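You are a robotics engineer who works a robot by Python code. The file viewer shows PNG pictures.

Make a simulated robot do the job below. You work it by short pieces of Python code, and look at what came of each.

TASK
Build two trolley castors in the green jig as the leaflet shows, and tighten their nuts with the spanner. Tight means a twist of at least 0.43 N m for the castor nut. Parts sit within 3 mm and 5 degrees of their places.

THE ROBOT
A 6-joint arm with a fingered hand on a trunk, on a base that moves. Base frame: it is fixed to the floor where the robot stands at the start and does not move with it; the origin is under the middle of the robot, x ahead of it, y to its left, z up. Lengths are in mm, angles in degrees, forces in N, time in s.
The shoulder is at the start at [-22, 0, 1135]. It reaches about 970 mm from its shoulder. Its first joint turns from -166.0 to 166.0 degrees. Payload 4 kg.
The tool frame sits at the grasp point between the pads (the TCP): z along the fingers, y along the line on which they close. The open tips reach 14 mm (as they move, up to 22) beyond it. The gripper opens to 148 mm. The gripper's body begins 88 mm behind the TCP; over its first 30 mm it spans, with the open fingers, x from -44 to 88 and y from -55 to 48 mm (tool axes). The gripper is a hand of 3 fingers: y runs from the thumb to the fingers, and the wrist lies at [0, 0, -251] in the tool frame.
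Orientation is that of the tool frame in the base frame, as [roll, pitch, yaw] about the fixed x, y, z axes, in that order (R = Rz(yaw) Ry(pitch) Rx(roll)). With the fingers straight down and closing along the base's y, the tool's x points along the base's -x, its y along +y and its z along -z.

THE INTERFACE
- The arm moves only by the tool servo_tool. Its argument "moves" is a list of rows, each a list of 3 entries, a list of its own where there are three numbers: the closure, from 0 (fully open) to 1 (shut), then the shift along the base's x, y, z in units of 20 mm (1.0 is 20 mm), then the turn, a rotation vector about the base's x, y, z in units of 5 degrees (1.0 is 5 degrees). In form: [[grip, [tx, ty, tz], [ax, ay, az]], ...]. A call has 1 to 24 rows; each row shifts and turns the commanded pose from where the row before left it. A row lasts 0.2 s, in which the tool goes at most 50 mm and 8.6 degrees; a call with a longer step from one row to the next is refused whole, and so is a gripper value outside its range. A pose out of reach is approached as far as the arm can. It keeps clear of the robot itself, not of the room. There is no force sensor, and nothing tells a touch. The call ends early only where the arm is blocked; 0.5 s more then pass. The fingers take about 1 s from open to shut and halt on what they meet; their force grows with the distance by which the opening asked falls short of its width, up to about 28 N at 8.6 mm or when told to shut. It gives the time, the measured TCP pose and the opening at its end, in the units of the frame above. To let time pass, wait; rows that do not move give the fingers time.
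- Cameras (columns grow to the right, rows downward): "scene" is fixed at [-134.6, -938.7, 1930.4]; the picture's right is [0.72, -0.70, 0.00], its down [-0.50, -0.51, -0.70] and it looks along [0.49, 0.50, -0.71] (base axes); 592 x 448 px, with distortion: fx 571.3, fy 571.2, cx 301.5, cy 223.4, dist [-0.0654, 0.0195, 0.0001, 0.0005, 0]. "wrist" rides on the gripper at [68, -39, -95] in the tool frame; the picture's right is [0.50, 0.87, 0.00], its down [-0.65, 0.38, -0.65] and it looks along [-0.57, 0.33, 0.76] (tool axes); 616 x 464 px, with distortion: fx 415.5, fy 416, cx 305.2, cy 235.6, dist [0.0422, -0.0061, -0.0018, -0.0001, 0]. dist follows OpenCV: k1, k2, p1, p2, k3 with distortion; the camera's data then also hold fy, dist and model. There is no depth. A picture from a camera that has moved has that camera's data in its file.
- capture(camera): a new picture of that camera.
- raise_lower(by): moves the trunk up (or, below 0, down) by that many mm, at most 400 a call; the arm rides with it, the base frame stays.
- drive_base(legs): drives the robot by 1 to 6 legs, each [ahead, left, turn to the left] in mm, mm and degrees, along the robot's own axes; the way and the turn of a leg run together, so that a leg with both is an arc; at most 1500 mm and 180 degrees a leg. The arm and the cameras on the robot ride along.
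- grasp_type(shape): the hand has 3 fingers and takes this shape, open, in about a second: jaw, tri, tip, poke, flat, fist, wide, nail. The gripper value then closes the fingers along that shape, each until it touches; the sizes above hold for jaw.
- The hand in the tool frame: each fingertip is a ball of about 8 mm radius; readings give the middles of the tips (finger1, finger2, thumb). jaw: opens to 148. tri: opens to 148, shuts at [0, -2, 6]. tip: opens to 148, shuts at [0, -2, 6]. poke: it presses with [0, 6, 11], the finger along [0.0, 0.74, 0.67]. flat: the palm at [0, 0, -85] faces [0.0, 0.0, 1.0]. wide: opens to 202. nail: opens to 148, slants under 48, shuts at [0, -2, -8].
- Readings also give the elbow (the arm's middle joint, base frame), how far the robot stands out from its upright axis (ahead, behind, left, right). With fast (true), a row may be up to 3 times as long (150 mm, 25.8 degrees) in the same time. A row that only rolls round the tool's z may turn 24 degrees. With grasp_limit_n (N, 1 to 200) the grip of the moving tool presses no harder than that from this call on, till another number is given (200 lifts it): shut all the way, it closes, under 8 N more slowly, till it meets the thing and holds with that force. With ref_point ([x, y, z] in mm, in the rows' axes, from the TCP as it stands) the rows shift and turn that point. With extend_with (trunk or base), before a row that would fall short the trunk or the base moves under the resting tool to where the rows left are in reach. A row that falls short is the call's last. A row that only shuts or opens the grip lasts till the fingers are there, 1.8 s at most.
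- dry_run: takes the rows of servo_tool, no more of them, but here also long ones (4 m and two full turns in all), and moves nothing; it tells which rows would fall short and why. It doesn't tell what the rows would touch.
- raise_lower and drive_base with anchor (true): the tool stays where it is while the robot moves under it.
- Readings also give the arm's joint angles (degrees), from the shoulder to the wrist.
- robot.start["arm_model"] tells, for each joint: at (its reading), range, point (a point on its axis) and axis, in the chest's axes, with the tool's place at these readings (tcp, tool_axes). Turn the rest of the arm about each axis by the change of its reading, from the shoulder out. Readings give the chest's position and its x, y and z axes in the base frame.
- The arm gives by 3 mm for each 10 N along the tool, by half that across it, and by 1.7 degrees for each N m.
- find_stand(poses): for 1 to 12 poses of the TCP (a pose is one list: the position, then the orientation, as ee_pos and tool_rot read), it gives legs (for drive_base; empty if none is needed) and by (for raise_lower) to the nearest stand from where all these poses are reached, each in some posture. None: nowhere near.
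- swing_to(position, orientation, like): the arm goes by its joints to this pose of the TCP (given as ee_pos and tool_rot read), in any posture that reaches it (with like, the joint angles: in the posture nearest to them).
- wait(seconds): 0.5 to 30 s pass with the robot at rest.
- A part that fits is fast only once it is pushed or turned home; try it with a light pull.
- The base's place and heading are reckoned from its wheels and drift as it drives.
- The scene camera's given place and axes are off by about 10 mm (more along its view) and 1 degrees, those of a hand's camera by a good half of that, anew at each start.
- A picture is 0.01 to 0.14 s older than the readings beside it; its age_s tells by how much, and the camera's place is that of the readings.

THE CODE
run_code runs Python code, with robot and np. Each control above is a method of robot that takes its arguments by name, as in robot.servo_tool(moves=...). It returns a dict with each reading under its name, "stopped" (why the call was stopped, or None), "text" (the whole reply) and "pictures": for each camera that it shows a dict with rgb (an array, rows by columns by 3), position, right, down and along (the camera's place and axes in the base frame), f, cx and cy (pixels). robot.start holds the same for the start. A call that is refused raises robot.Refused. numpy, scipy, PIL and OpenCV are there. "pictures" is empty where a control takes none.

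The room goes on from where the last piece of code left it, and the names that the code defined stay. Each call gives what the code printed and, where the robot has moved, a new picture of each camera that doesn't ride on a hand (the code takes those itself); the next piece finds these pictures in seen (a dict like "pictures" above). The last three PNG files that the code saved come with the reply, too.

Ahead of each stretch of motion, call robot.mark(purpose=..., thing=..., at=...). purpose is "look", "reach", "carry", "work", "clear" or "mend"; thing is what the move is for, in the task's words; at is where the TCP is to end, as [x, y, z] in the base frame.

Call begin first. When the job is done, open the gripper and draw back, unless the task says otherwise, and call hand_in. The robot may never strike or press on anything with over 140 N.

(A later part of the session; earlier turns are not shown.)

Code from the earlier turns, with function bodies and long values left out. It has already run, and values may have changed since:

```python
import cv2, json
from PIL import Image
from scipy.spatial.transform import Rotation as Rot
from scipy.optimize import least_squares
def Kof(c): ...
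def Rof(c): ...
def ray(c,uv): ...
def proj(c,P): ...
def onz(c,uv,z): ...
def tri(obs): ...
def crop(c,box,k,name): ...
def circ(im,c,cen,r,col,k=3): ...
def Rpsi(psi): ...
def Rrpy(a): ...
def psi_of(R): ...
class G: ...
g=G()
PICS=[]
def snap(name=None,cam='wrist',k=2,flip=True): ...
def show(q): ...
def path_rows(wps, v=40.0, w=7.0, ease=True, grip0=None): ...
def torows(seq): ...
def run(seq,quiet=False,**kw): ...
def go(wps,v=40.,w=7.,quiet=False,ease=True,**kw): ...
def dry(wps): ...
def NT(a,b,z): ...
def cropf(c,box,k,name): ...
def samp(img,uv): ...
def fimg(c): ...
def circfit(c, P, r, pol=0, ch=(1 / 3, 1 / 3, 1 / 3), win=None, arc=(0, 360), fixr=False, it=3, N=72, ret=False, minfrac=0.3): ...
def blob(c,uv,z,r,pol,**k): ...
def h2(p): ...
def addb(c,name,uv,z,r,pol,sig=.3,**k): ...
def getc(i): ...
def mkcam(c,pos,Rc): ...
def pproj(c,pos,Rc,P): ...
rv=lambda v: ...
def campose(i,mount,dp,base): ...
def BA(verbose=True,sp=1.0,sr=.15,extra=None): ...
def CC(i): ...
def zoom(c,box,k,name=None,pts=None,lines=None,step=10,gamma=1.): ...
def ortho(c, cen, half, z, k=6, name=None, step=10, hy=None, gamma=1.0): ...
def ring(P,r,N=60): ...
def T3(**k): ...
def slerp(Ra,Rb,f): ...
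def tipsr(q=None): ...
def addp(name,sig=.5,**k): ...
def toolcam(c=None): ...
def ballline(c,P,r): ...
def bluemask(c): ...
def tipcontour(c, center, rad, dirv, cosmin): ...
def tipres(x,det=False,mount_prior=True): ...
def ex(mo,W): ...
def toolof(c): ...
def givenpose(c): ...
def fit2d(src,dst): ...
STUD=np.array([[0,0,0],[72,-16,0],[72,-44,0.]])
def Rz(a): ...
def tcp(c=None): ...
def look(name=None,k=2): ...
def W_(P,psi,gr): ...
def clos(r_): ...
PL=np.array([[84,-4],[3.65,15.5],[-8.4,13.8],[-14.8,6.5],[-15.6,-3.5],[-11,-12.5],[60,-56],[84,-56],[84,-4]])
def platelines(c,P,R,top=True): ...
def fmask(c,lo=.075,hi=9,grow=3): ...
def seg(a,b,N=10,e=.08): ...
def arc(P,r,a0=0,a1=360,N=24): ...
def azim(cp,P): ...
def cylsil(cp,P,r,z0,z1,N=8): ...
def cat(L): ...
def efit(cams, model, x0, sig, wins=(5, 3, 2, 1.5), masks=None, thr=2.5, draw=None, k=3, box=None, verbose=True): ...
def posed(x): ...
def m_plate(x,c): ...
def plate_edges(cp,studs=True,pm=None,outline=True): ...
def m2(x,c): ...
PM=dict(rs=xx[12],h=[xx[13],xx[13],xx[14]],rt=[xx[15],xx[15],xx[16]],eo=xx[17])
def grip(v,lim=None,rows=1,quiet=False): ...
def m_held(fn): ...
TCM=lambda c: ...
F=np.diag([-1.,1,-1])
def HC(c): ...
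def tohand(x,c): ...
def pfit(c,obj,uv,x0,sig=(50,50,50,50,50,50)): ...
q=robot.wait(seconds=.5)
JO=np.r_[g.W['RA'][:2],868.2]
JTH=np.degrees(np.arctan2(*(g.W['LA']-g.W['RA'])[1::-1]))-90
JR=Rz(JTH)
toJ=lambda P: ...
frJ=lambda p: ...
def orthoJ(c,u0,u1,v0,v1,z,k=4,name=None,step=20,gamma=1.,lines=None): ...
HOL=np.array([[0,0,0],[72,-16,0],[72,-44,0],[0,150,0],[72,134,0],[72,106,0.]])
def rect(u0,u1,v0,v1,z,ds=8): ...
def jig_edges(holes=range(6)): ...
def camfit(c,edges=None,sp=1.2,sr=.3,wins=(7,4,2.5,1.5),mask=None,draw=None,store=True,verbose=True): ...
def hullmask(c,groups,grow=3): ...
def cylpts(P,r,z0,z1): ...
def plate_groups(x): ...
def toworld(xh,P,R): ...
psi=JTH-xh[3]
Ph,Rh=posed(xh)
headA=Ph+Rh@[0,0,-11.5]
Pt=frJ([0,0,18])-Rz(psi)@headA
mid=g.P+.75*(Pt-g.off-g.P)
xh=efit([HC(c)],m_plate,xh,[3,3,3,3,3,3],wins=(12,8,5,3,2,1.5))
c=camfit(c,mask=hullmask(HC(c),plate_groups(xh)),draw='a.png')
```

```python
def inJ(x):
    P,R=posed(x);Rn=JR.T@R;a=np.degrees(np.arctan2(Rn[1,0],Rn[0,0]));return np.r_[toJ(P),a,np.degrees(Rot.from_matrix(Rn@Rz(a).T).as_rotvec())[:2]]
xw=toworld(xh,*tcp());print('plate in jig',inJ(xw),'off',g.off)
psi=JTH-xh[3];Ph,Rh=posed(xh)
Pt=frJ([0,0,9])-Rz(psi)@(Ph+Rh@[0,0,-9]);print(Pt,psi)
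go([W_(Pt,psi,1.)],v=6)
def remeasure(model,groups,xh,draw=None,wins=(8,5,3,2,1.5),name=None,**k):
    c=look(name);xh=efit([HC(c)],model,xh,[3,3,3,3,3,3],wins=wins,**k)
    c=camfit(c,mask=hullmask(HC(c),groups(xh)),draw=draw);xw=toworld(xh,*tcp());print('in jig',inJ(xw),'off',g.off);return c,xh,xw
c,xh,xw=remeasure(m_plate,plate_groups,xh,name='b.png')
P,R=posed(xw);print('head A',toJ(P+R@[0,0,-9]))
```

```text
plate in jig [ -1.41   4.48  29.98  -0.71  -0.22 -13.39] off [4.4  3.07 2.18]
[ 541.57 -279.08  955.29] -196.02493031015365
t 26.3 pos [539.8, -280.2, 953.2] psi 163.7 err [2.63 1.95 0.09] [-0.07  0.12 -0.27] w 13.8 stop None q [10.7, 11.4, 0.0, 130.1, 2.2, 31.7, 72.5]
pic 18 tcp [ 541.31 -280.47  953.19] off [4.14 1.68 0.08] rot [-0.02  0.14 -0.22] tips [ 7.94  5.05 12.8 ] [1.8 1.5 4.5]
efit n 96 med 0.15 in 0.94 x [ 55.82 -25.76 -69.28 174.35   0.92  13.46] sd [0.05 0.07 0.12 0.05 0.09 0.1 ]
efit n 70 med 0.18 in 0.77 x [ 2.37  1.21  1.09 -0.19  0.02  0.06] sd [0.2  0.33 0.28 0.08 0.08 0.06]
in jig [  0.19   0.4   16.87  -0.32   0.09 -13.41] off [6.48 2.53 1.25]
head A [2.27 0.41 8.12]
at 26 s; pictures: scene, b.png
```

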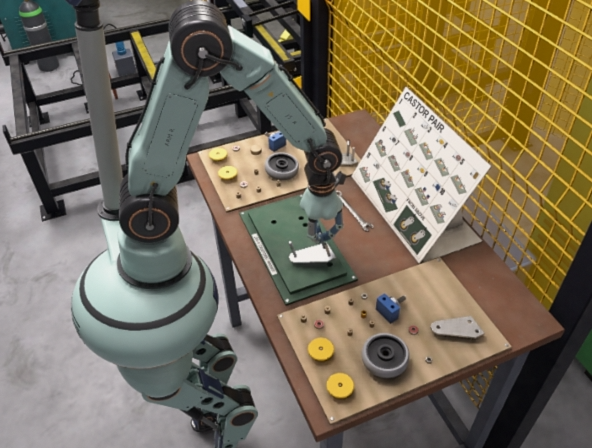

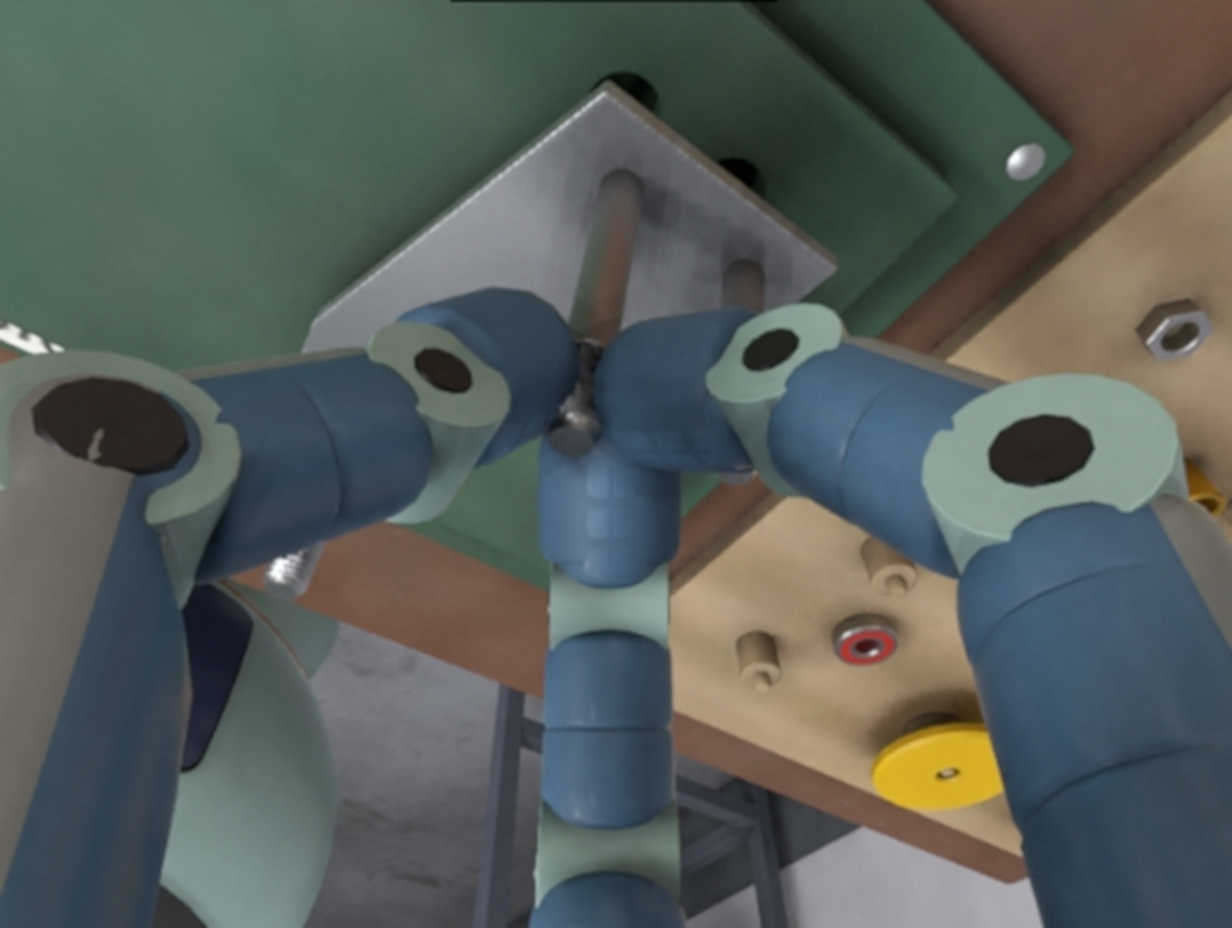

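```python
def dJ(d): return JR@np.array(d,float)
go([(g.P+dJ([-2.0,-.4,-2]),g.R,1.)],v=6)
c,xh,xw=remeasure(m_plate,plate_groups,xh)
P,R=posed(xw);print('head A',toJ(P+R@[0,0,-9]))
```

```text
t 26.9 pos [537.6, -281.7, 951.9] psi 163.7 err [2.44 0.09 0.79] [-0.07  0.12 -0.27] w 13.8 stop None q [10.9, 11.5, 0.0, 130.6, 2.2, 31.2, 72.3]
pic 19 tcp [ 539.78 -281.2   951.18] off [4.61 0.59 0.07] rot [-0.22  0.08 -0.3 ] tips [ 7.94  5.05 12.8 ] [1.8 1.5 4.5]
efit n 95 med 0.16 in 0.88 x [ 55.79 -26.03 -69.29 174.13   0.94  13.58] sd [0.06 0.07 0.13 0.06 0.1  0.13]
efit n 75 med 0.19 in 0.81 x [0.94 1.58 0.5  0.   0.07 0.16] sd [0.2  0.28 0.27 0.07 0.08 0.06]
in jig [ -2.51  -0.62  14.24  -0.53   0.07 -13.55] off [5.5  1.99 0.65]
head A [-0.4  -0.61  5.49]
at 27 s; pictures: scene
```

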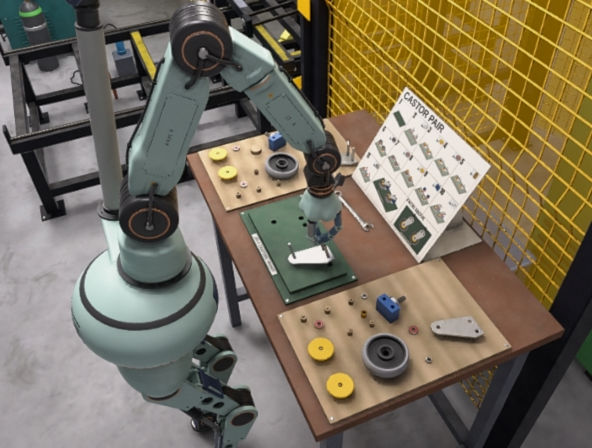

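```python
go([(g.P+dJ([.1,.5,-7]),g.R,1.)],v=4)
c,xh,xw=remeasure(m_plate,plate_groups,xh,name='b.png')
P,R=posed(xw);print('head A',toJ(P+R@[0,0,-9]))
```

```text
t 27.7 pos [538.5, -281.1, 946.3] psi 163.7 err [3.06 0.26 2.19] [-0.16  0.15 -0.27] w 13.8 stop None q [10.8, 12.3, 0.0, 130.6, 2.3, 30.3, 72.3]
pic 20 tcp [ 540.5  -281.63  946.03] off [ 5.06 -0.27  1.91] rot [-0.19 -0.03 -0.17] tips [ 7.13  5.05 12.8 ] [2.2 1.5 4.5]
efit n 86 med 0.25 in 0.81 x [ 57.   -25.44 -71.54 174.59   0.5   14.14] sd [0.09 0.08 0.14 0.07 0.12 0.17]
efit n 73 med 0.15 in 0.81 x [ 1.52  1.76  0.57 -0.05  0.09  0.03] sd [0.14 0.29 0.16 0.07 0.05 0.05]
in jig [ -2.34  -1.05   6.84  -0.17   0.56 -14.17] off [6.45 1.38 2.6 ]
head A [-0.14 -0.96 -1.88]
at 28 s; pictures: scene, b.png
```

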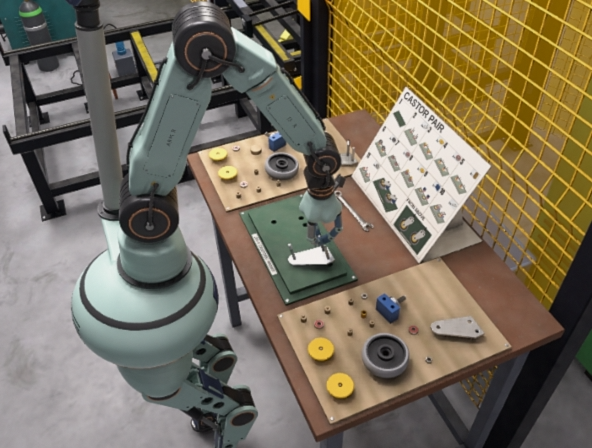

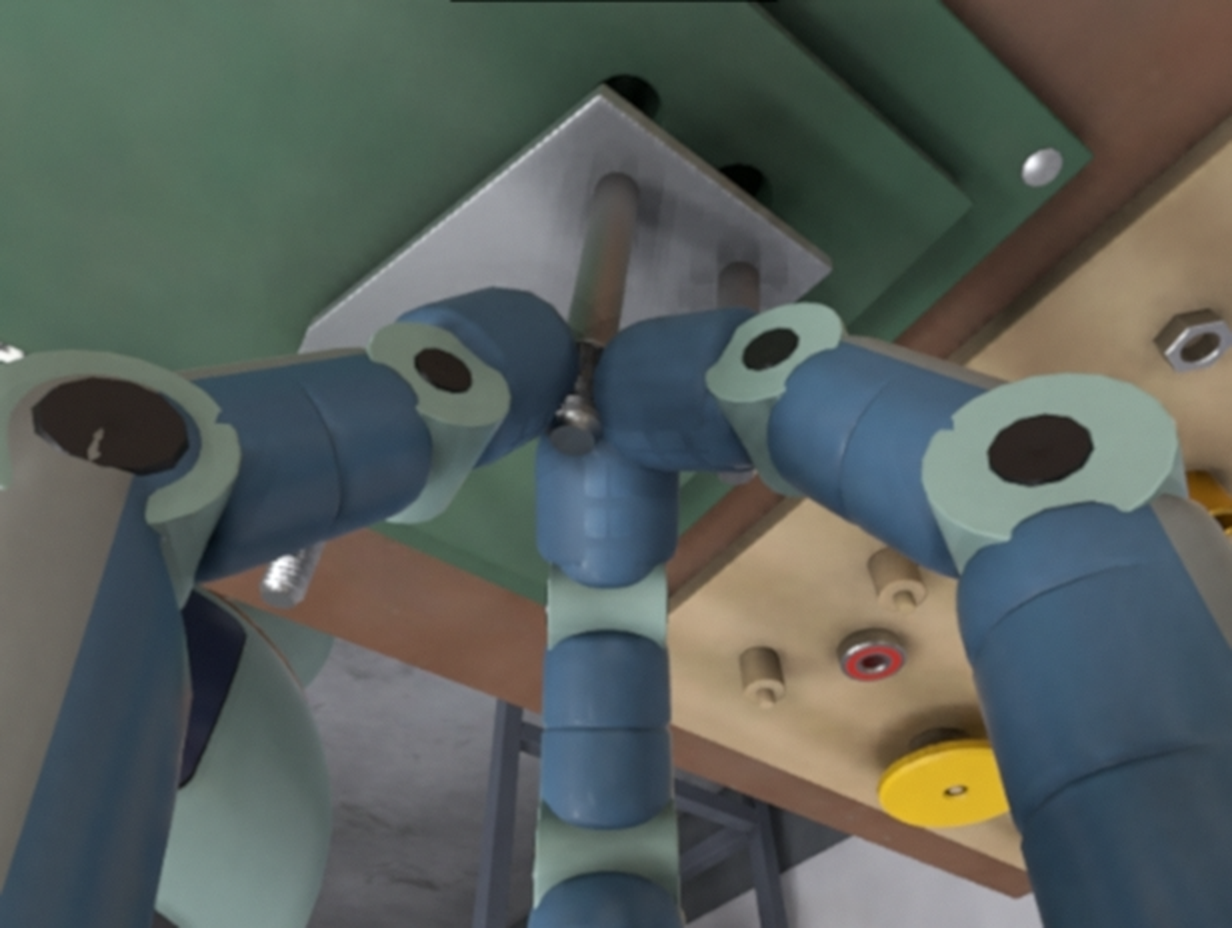

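```python
xh=efit([HC(c)],m_plate,xh+[0,0,1.5,0,0,-1],[3,3,3,3,3,3],wins=(6,4,3,2,1.5),draw='a.png');print(inJ(toworld(xh,*tcp())))
S1=snap(cam='scene'); PICS.pop()
sc=CC('S');S1=mkcam(S1,sc['position'],Rof(sc))
zoom(S1,(275,225,345,280),16,'b.png',lines=platelines(S1,*posed(toworld(xh,*tcp())))+[(proj(S1,frJ(ring(h,7.4))),(255,0,0)) for h in HOL[:3]])
```

```text
efit n 92 med 0.17 in 0.90 x [ 57.18 -26.16 -67.72 174.42   0.45  12.22] sd [0.06 0.07 0.1  0.05 0.09 0.11]
[ -2.58  -0.33  10.66  -0.3    0.43 -12.25]
at 28 s; pictures: a.png, b.png
```

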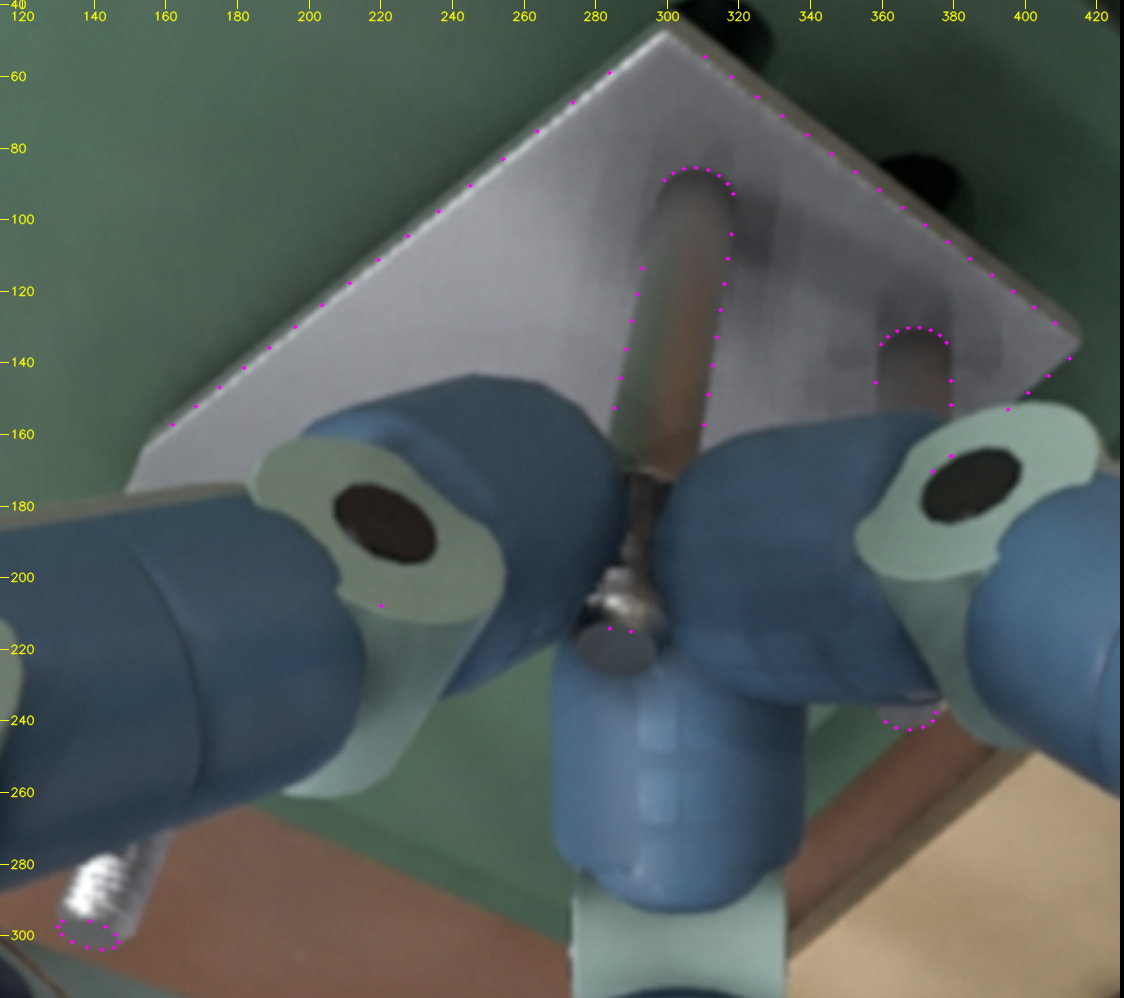

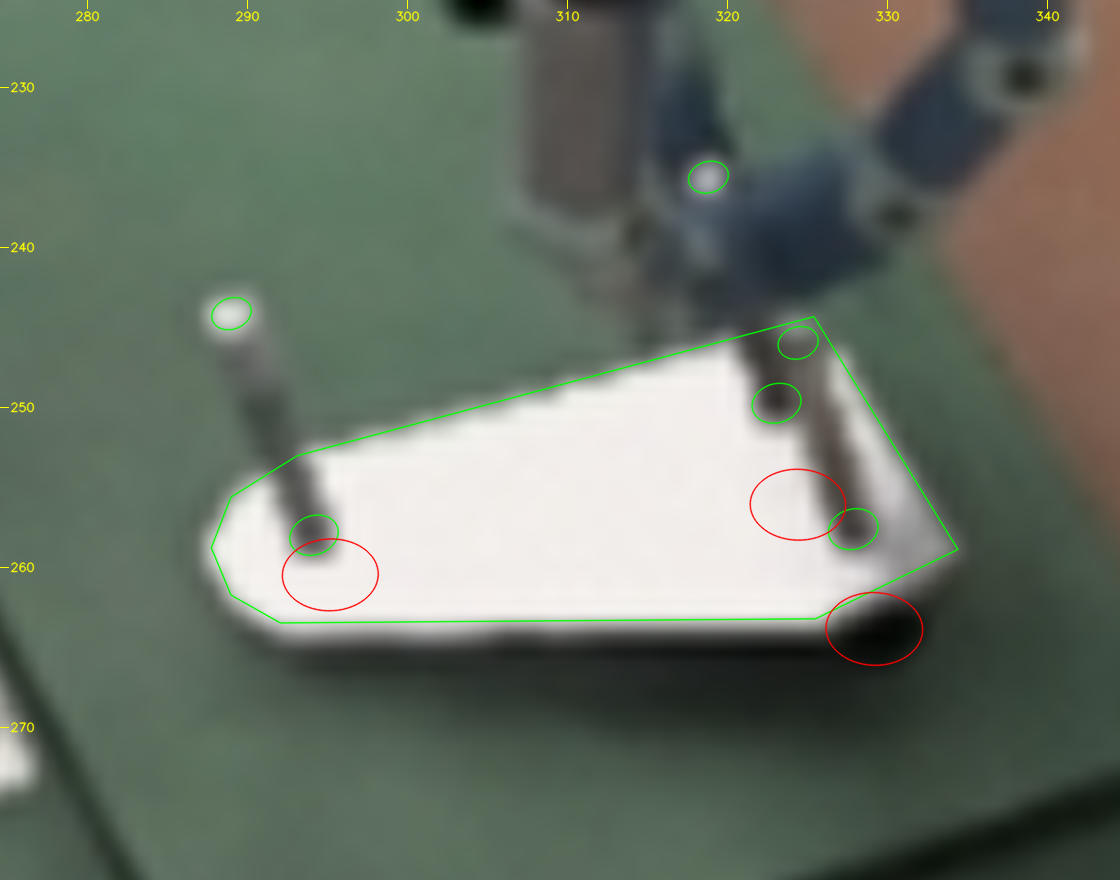

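```python
def Gof(xh,hp=(0,0,-3)):
    Ph,Rh=posed(xh);return Rh.T@(np.array(hp,float)-Ph)
def tcp_for(tau,zo,Gp,v0=0):
    R=rv([0,-tau,0]);return frJ(np.array([-7.5*np.sin(np.radians(tau)),v0,zo])+R@Gp)+[0,0,3]
Gp=Gof(xh);print(Gp,toJ(tcp()[0]),toJ(tcp_for(12.25,10.66,Gp)))
g.off[2]-=1
go([W_(tcp_for(10,8,Gp),g.R,1.),W_(tcp_for(7.5,6.3,Gp),g.R,1.)],v=3.5,ease=False)
xh0=xh.copy();xg=np.r_[frJ([-1,0,6.3]),JTH,0,0];Rg=JR@rv([0,-7.5,0]);xg[4:]=np.degrees(Rot.from_matrix(Rg@JR.T).as_rotvec())[:2]
c=look();c=camfit(c,mask=hullmask(c,plate_groups(xg),6));xw=efit([c],m_plate,xg,[3,3,3,3,3,3],wins=(12,8,5,3,2,1.5),draw='a.png');print(inJ(xw),g.off)
P,R=posed(xw);print('heads',[toJ(P+R@(s_+[0,0,-12])) for s_ in STUD])
```

```text
[ 71.82 -19.73  50.95] [ 56.75 -20.74  78.51] [ 57.78 -19.73  78.69]
t 29.0 pos [545.7, -283.2, 937.9] psi 163.7 err [ 3.54 -0.27  2.11] [-0.07  0.12 -0.27] w 13.8 stop None q [10.5, 14.1, 0.0, 129.5, 2.4, 29.5, 72.5]
pic 21 tcp [ 546.66 -283.64  938.08] off [ 4.5  -0.71  2.29] rot [-0.08  0.04 -0.25] tips [ 7.58  4.25 12.8 ] [2.  0.7 3.7]
efit n 68 med 0.17 in 0.75 x [ 2.43  1.67  0.36 -0.03  0.18  0.05] sd [0.16 0.43 0.2  0.1  0.06 0.05]
efit n 87 med 0.47 in 0.66 x [ 494.21 -240.    874.17  -21.9    -3.27   -5.15] sd [0.07 0.08 0.17 0.07 0.1  0.08]
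[-2.29 -1.04  5.97 -0.32 -1.14 -5.99] [6.68 0.86 2.86]
heads [array([-1.03, -1.28, -5.96]), array([ 70.45, -17.68,   1.87]), array([ 70.24, -45.67,   2.41])]
at 29 s; pictures: scene, a.png
```

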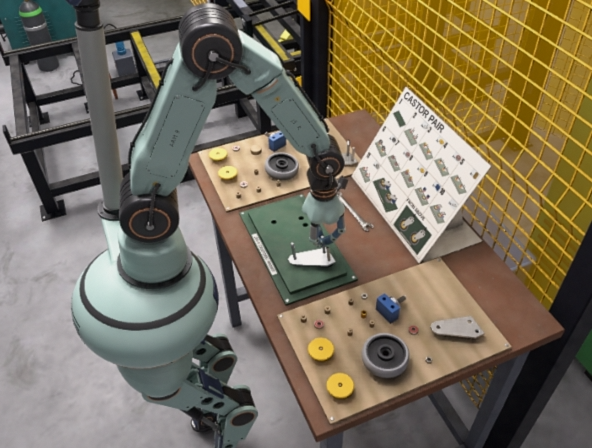

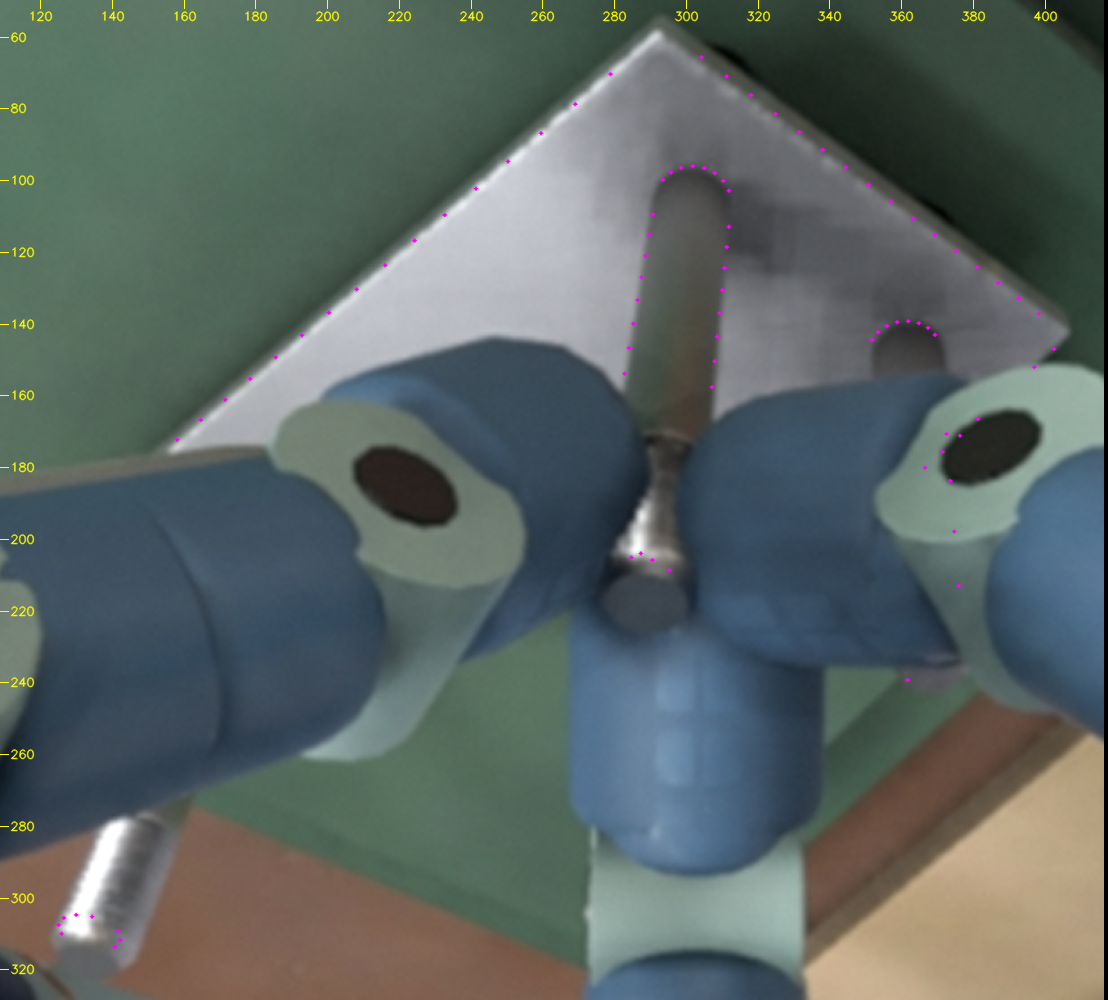

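```python
x=pfit(c,[[84,-4,0],[84,-56,0],[72,-16,57.4],[0,0,57.4]],[(292.3,58.5),(406.5,142.5),(289,217.5),(130,316.3)],xw)
xw=efit([c],m_plate,x,[3,3,3,3,3,3],wins=(2.5,2,1.5),draw='a.png');print(inJ(xw),g.off)
P,R=posed(xw);print('heads',[toJ(P+R@(s_+[0,0,-12])) for s_ in STUD])
```

```text
pfit [ 495.26 -239.05  878.07  -22.05   -2.15   -5.04] res 0.9188690851203205
efit n 88 med 0.22 in 0.86 x [ 494.97 -239.76  877.19  -21.6    -2.45   -5.45] sd [0.06 0.07 0.16 0.06 0.1  0.09]
[-1.66 -0.54  8.99 -0.07 -0.28 -5.96] [6.68 0.86 2.86]
heads [array([-0.41, -0.59, -2.94]), array([ 71.17, -16.68,   4.61]), array([ 71.13, -44.68,   4.75])]
at 29 s; pictures: a.png
```

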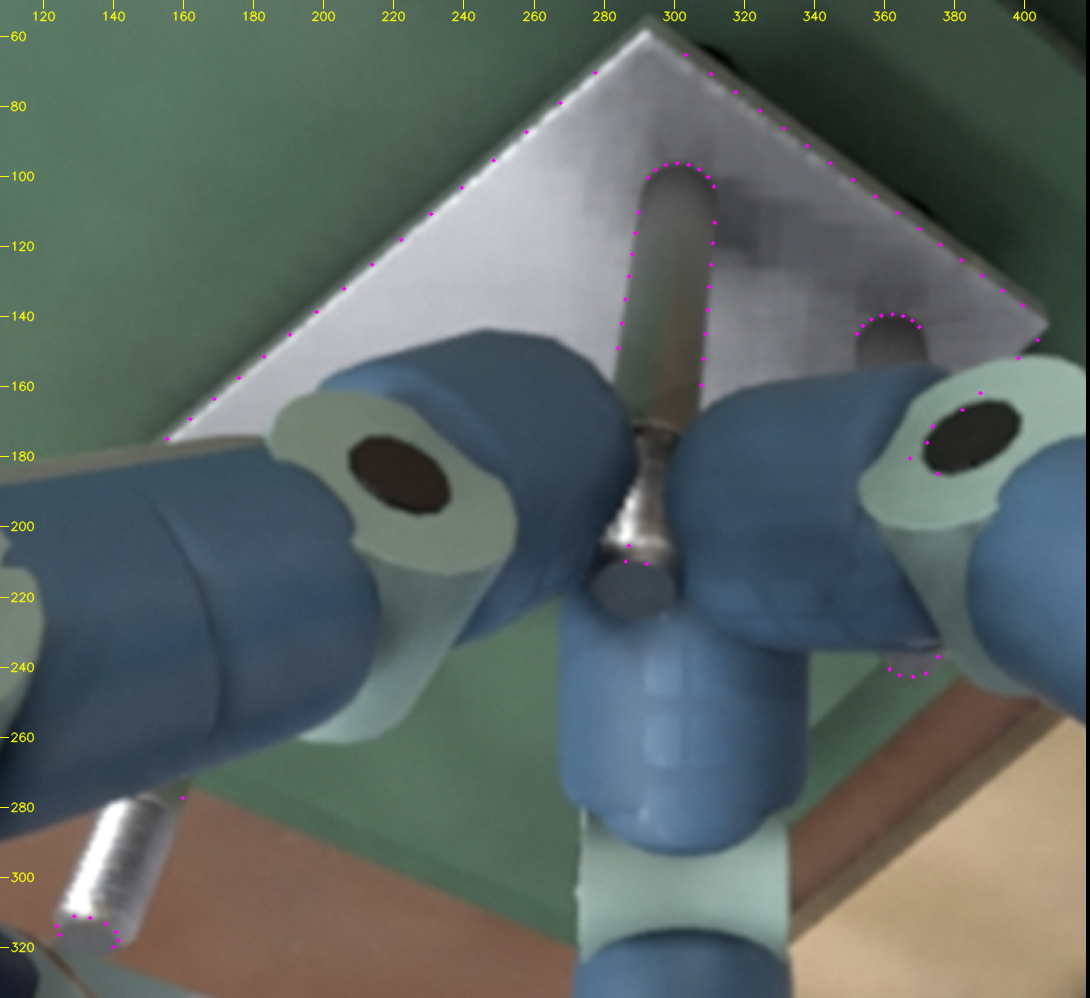

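```python
xh=tohand(xw,c);Gp=Gof(xh);print(Gp,toJ(tcp()[0]))
P0=toJ(tcp()[0]);
def rel(p): return g.P+dJ(np.array(p)-P0)
tg=[toJ(tcp_for(3,8,Gp)),toJ(tcp_for(0,7.5,Gp)),toJ(tcp_for(0,2.5,Gp))];print(tg)
go([(rel(p),g.R,1.) for p in tg],v=3.5,ease=False)
xg=np.r_[frJ([0,0,4]),JTH,0,0]
c=look();c=camfit(c,mask=hullmask(c,plate_groups(xg),6));xw=efit([c],m_plate,xg,[3,3,3,3,3,3],wins=(12,8,5,3,2,1.5),draw='a.png');print(inJ(xw),g.off)
```

```text
[ 71.36 -19.78  51.23] [ 63.98 -20.13  70.45]
[array([ 68.19, -19.78,  65.89]), array([ 71.36, -19.78,  61.73]), array([ 71.36, -19.78,  56.73])]
t 30.5 pos [550.8, -285.0, 925.1] psi 163.8 err [1.63 0.31 3.03] [-0.04  0.22 -0.17] w 13.0 stop None q [10.2, 16.6, 0.0, 128.9, 2.3, 27.7, 72.7]
pic 22 tcp [ 550.24 -284.7   923.05] off [1.08 0.62 0.98] rot [-0.05  0.25 -0.17] tips [6.36 3.01 6.3 ] [-0.6 -0.1  1.8]
efit n 62 med 0.15 in 0.82 x [ 2.7   1.06 -0.35  0.13  0.25  0.1 ] sd [0.16 0.4  0.26 0.1  0.07 0.05]
efit n 58 med 0.50 in 0.60 x [ 499.16 -240.15  872.09  -20.35   -5.73   -2.8 ] sd [0.1  0.1  0.22 0.1  0.19 0.24]
[ 2.37  0.64  3.89  1.36 -4.29 -4.72] [3.42 1.75 0.89]
at 30 s; pictures: scene, a.png
```

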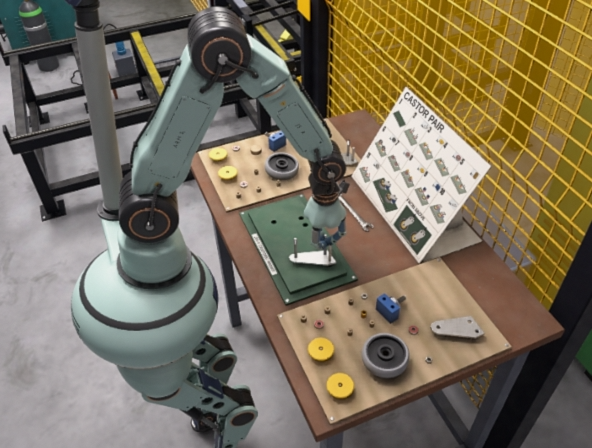

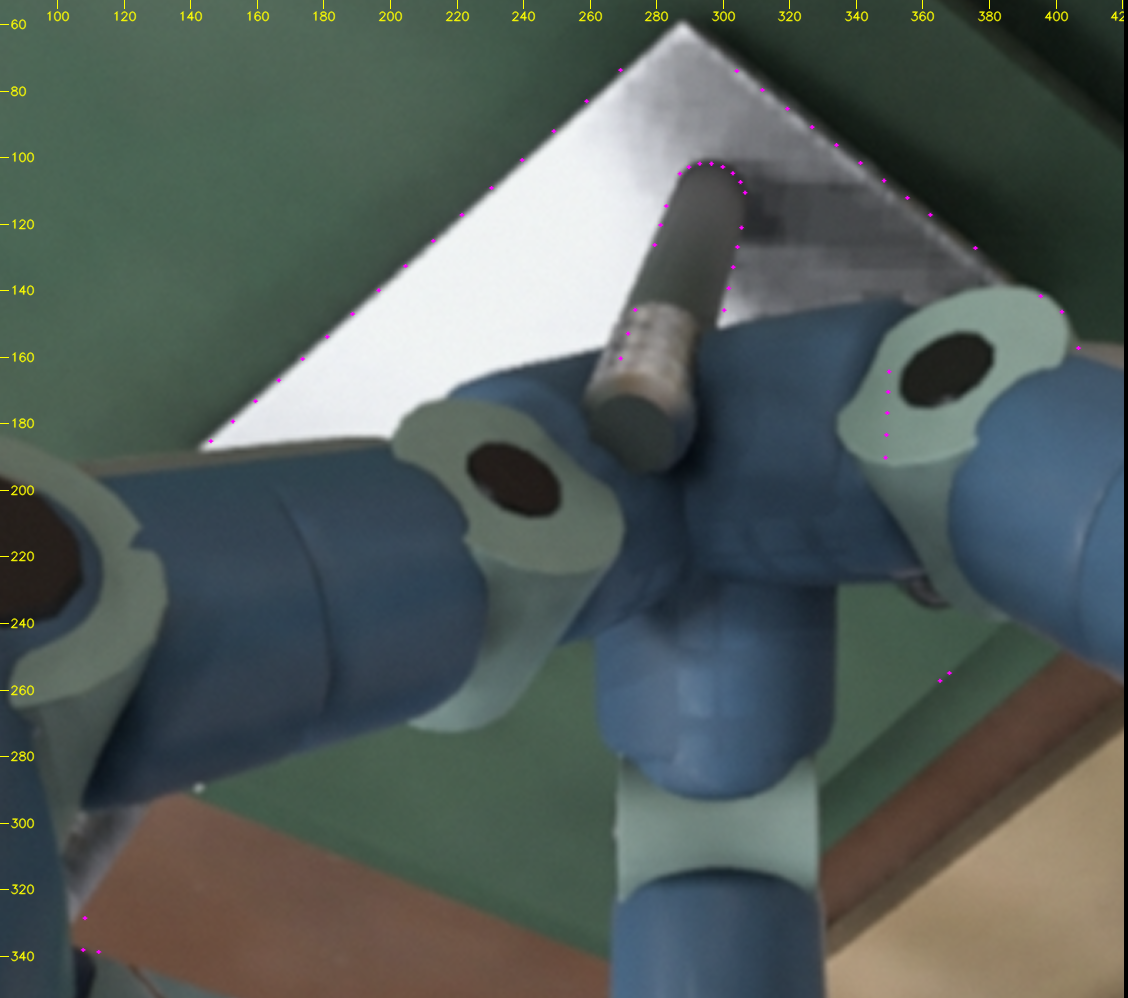

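```python
def scn():
    c=robot.capture(camera='scene')['pictures']['scene'];c=dict(c);c['id']='S1';sc=CC('S');return mkcam(c,sc['position'],Rof(sc))
q=robot.wait(seconds=.5);g.last=q;show(q)
c=look('b.png');S1=scn()
zoom(S1,(275,225,345,280),16,'a.png',lines=platelines(S1,frJ([0,0,4]),JR)+[(proj(S1,frJ(ring(h,7.4))),(255,0,0)) for h in HOL[:3]])
zoom(c,(90,40,430,360),3.2,'c.png',step=20)
```

```text
t 31.0 pos [550.7, -285.4, 924.8] psi 163.8 err [ 1.53 -0.09  2.73] [-0.04  0.22 -0.17] w 0.0 stop None q [10.3, 16.7, 0.0, 128.9, 2.4, 27.7, 72.6]
pic 23 tcp [ 550.18 -285.04  922.82] off [1.02 0.27 0.75] rot [-0.07  0.23 -0.16] tips [9.04 7.46 7.3 ] [5.8 5.6 4.5]
at 31 s; pictures: scene, b.png, a.png, c.png
```

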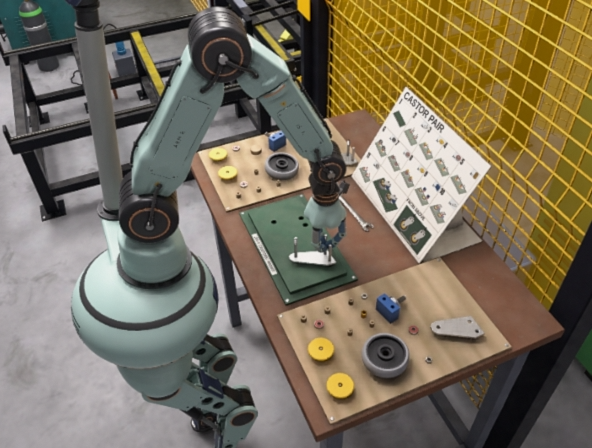

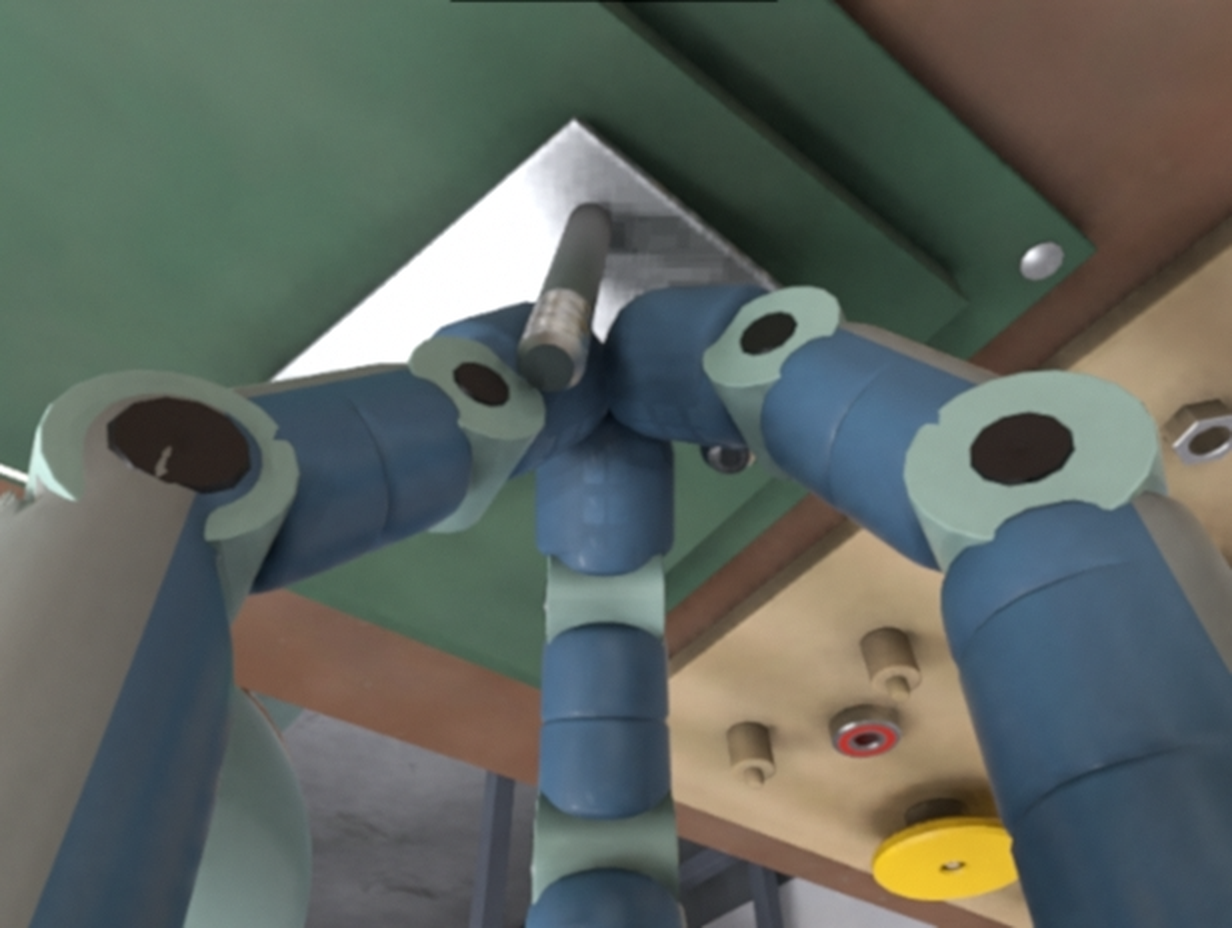

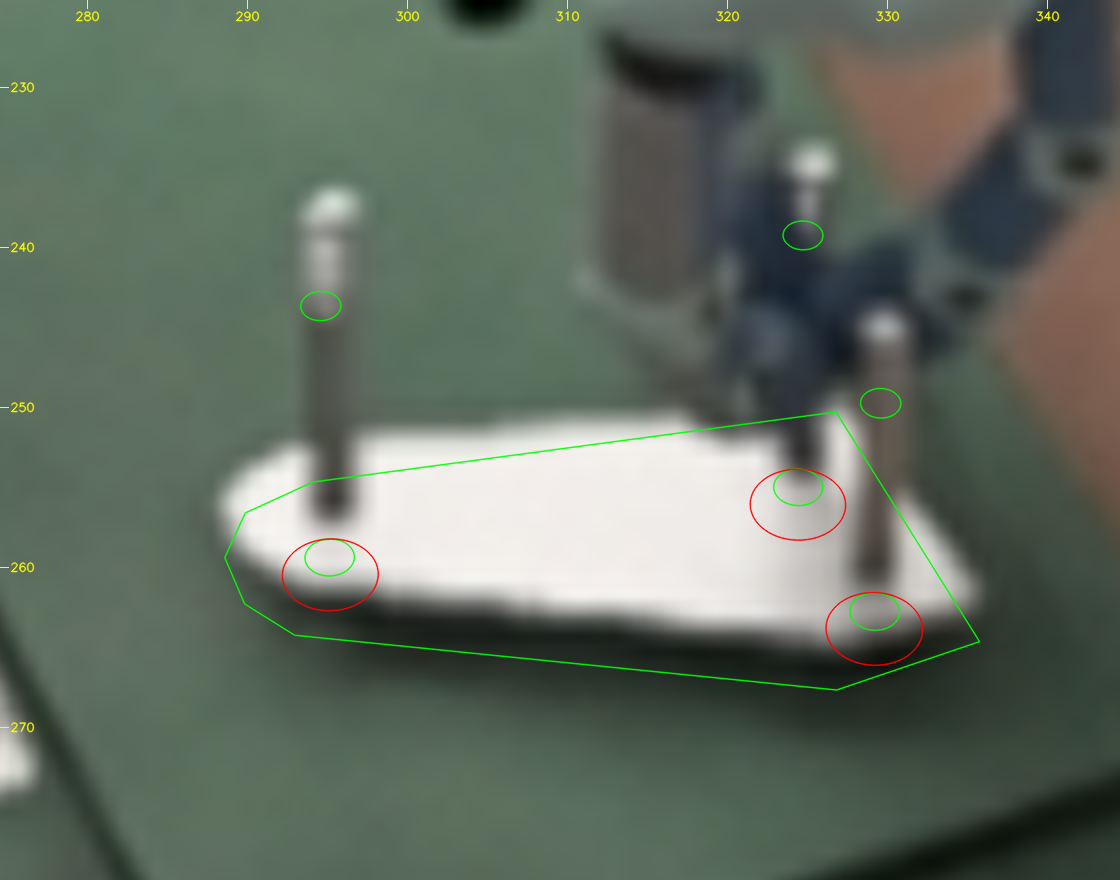

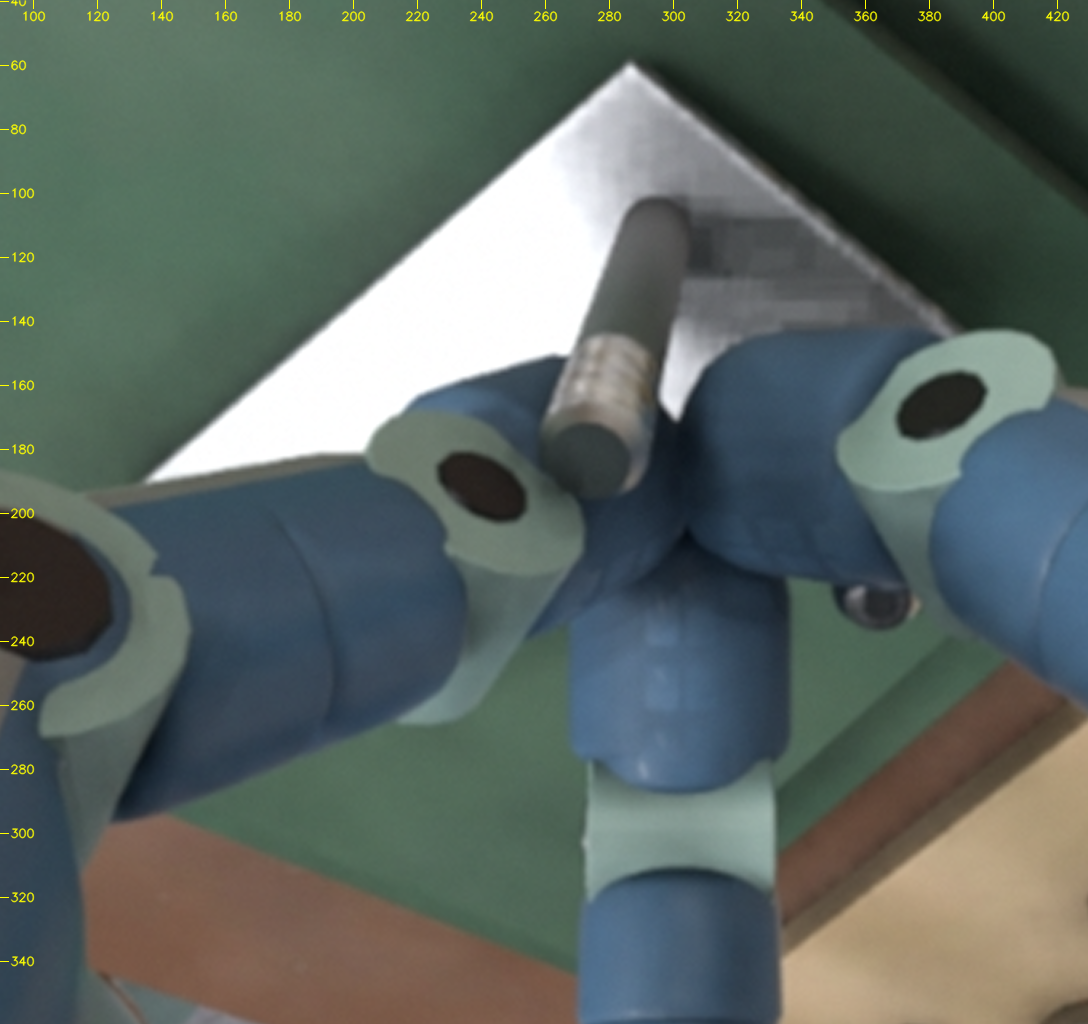

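```python
def pfit2(items,x0,sig=(50,)*6):
    x0=np.array(x0,float);sig=np.array(sig,float)
    def f(x):
        P,R=posed(x);return np.r_[np.concatenate([(proj(c_,P+np.array(o_,float)@R.T)-np.array(u_,float)).ravel()/s_ for c_,o_,u_,s_ in items]),(x-x0)/np.maximum(sig,1e-3)]
    o=least_squares(f,x0);print('pfit',o.x,'res',o.fun[:-6].round(1));return o.x
c=camfit(c,mask=hullmask(c,plate_groups(xg),12))
top=STUD+np.array([[0,0,57.4],[0,0,57.4],[0,0,47.3]])
x=pfit2([(S1,np.vstack([top,STUD]),[(295.3,237.3),(325.3,234.7),(329.8,245),(295.2,255.7),(324.5,253),(329.1,260)],.4),(c,[[84,-4,0],STUD[1],top[1],top[2]],[(286.7,58.5),(294.5,111),(273,183),(364,229)],1)],xg)
print(inJ(x));P,R=posed(x);print('heads',[toJ(P+R@(s_+[0,0,-11])) for s_ in STUD],toJ(tcp()[0]),toJ(P+R@[72,-16,47]),toJ(P+R@[72,-44,44]))
```

```text
efit n 63 med 0.19 in 0.86 x [ 3.03  0.88 -1.    0.08  0.34  0.1 ] sd [0.15 0.39 0.26 0.1  0.07 0.05]
pfit [ 500.29 -236.73  879.1   -23.42   -6.11    8.26] res [ 0.1 -0.4  0.5  0.1  0.4 -1.  -0.   0.8  0.4  1.4  0.2  0.3 -0.  -1.1
 -0.7  0.8  0.2  0.1 -0.1  0.4]
[ 2.18  4.24 10.9  -2.29 -8.69  5.48]
heads [array([1.14, 2.57, 0.07]), array([ 72.38, -16.1 ,  -3.9 ]), array([ 71.66, -43.76,   0.42])] [ 68.36 -20.65  54.  ] [77.86 -7.33 53.17] [ 76.86 -35.44  54.54]
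at 31 s; pictures: none, as the robot has not moved
```

```python
robot.mark(purpose='clear',thing='right fork plate',at=[float(v) for v in tcp()[0]])
grip(clos(34))
c=look('b.png');c=camfit(c,mask=hullmask(c,plate_groups(xg),12))
S1=scn()
zoom(S1,(275,225,345,280),16,'a.png',lines=platelines(S1,frJ([0,0,4]),JR))
xw=efit([c],m_plate,xg,[3,3,3,3,3,3],wins=(16,12,8,5,3,2,1.5),draw='c.png');print(inJ(xw),g.off)
```

```text
t 31.9 pos [549.9, -285.6, 923.6] psi 163.8 err [ 0.73 -0.29  1.53] [-0.04  0.22 -0.17] w 50.3 stop None q [10.3, 16.8, 0.0, 128.9, 2.3, 27.6, 72.7]
pic 24 tcp [ 551.91 -283.98  921.99] off [ 2.74  1.33 -0.08] rot [ 0.    0.07 -0.27] tips [33.49 32.99 34.5 ] [6.  6.  5.9]
efit n 62 med 0.14 in 0.82 x [ 1.86  0.21  0.66 -0.1   0.16  0.08] sd [0.16 0.38 0.28 0.08 0.08 0.06]
efit n 154 med 0.16 in 0.90 x [ 497.07 -239.67  872.66  -21.86    0.05   -0.04] sd [0.04 0.03 0.08 0.03 0.05 0.04]
[ 0.26  0.32  4.46 -0.34  0.06 -0.02] [4.39 1.29 0.8 ]
at 32 s; pictures: scene, b.png, a.png, c.png
```

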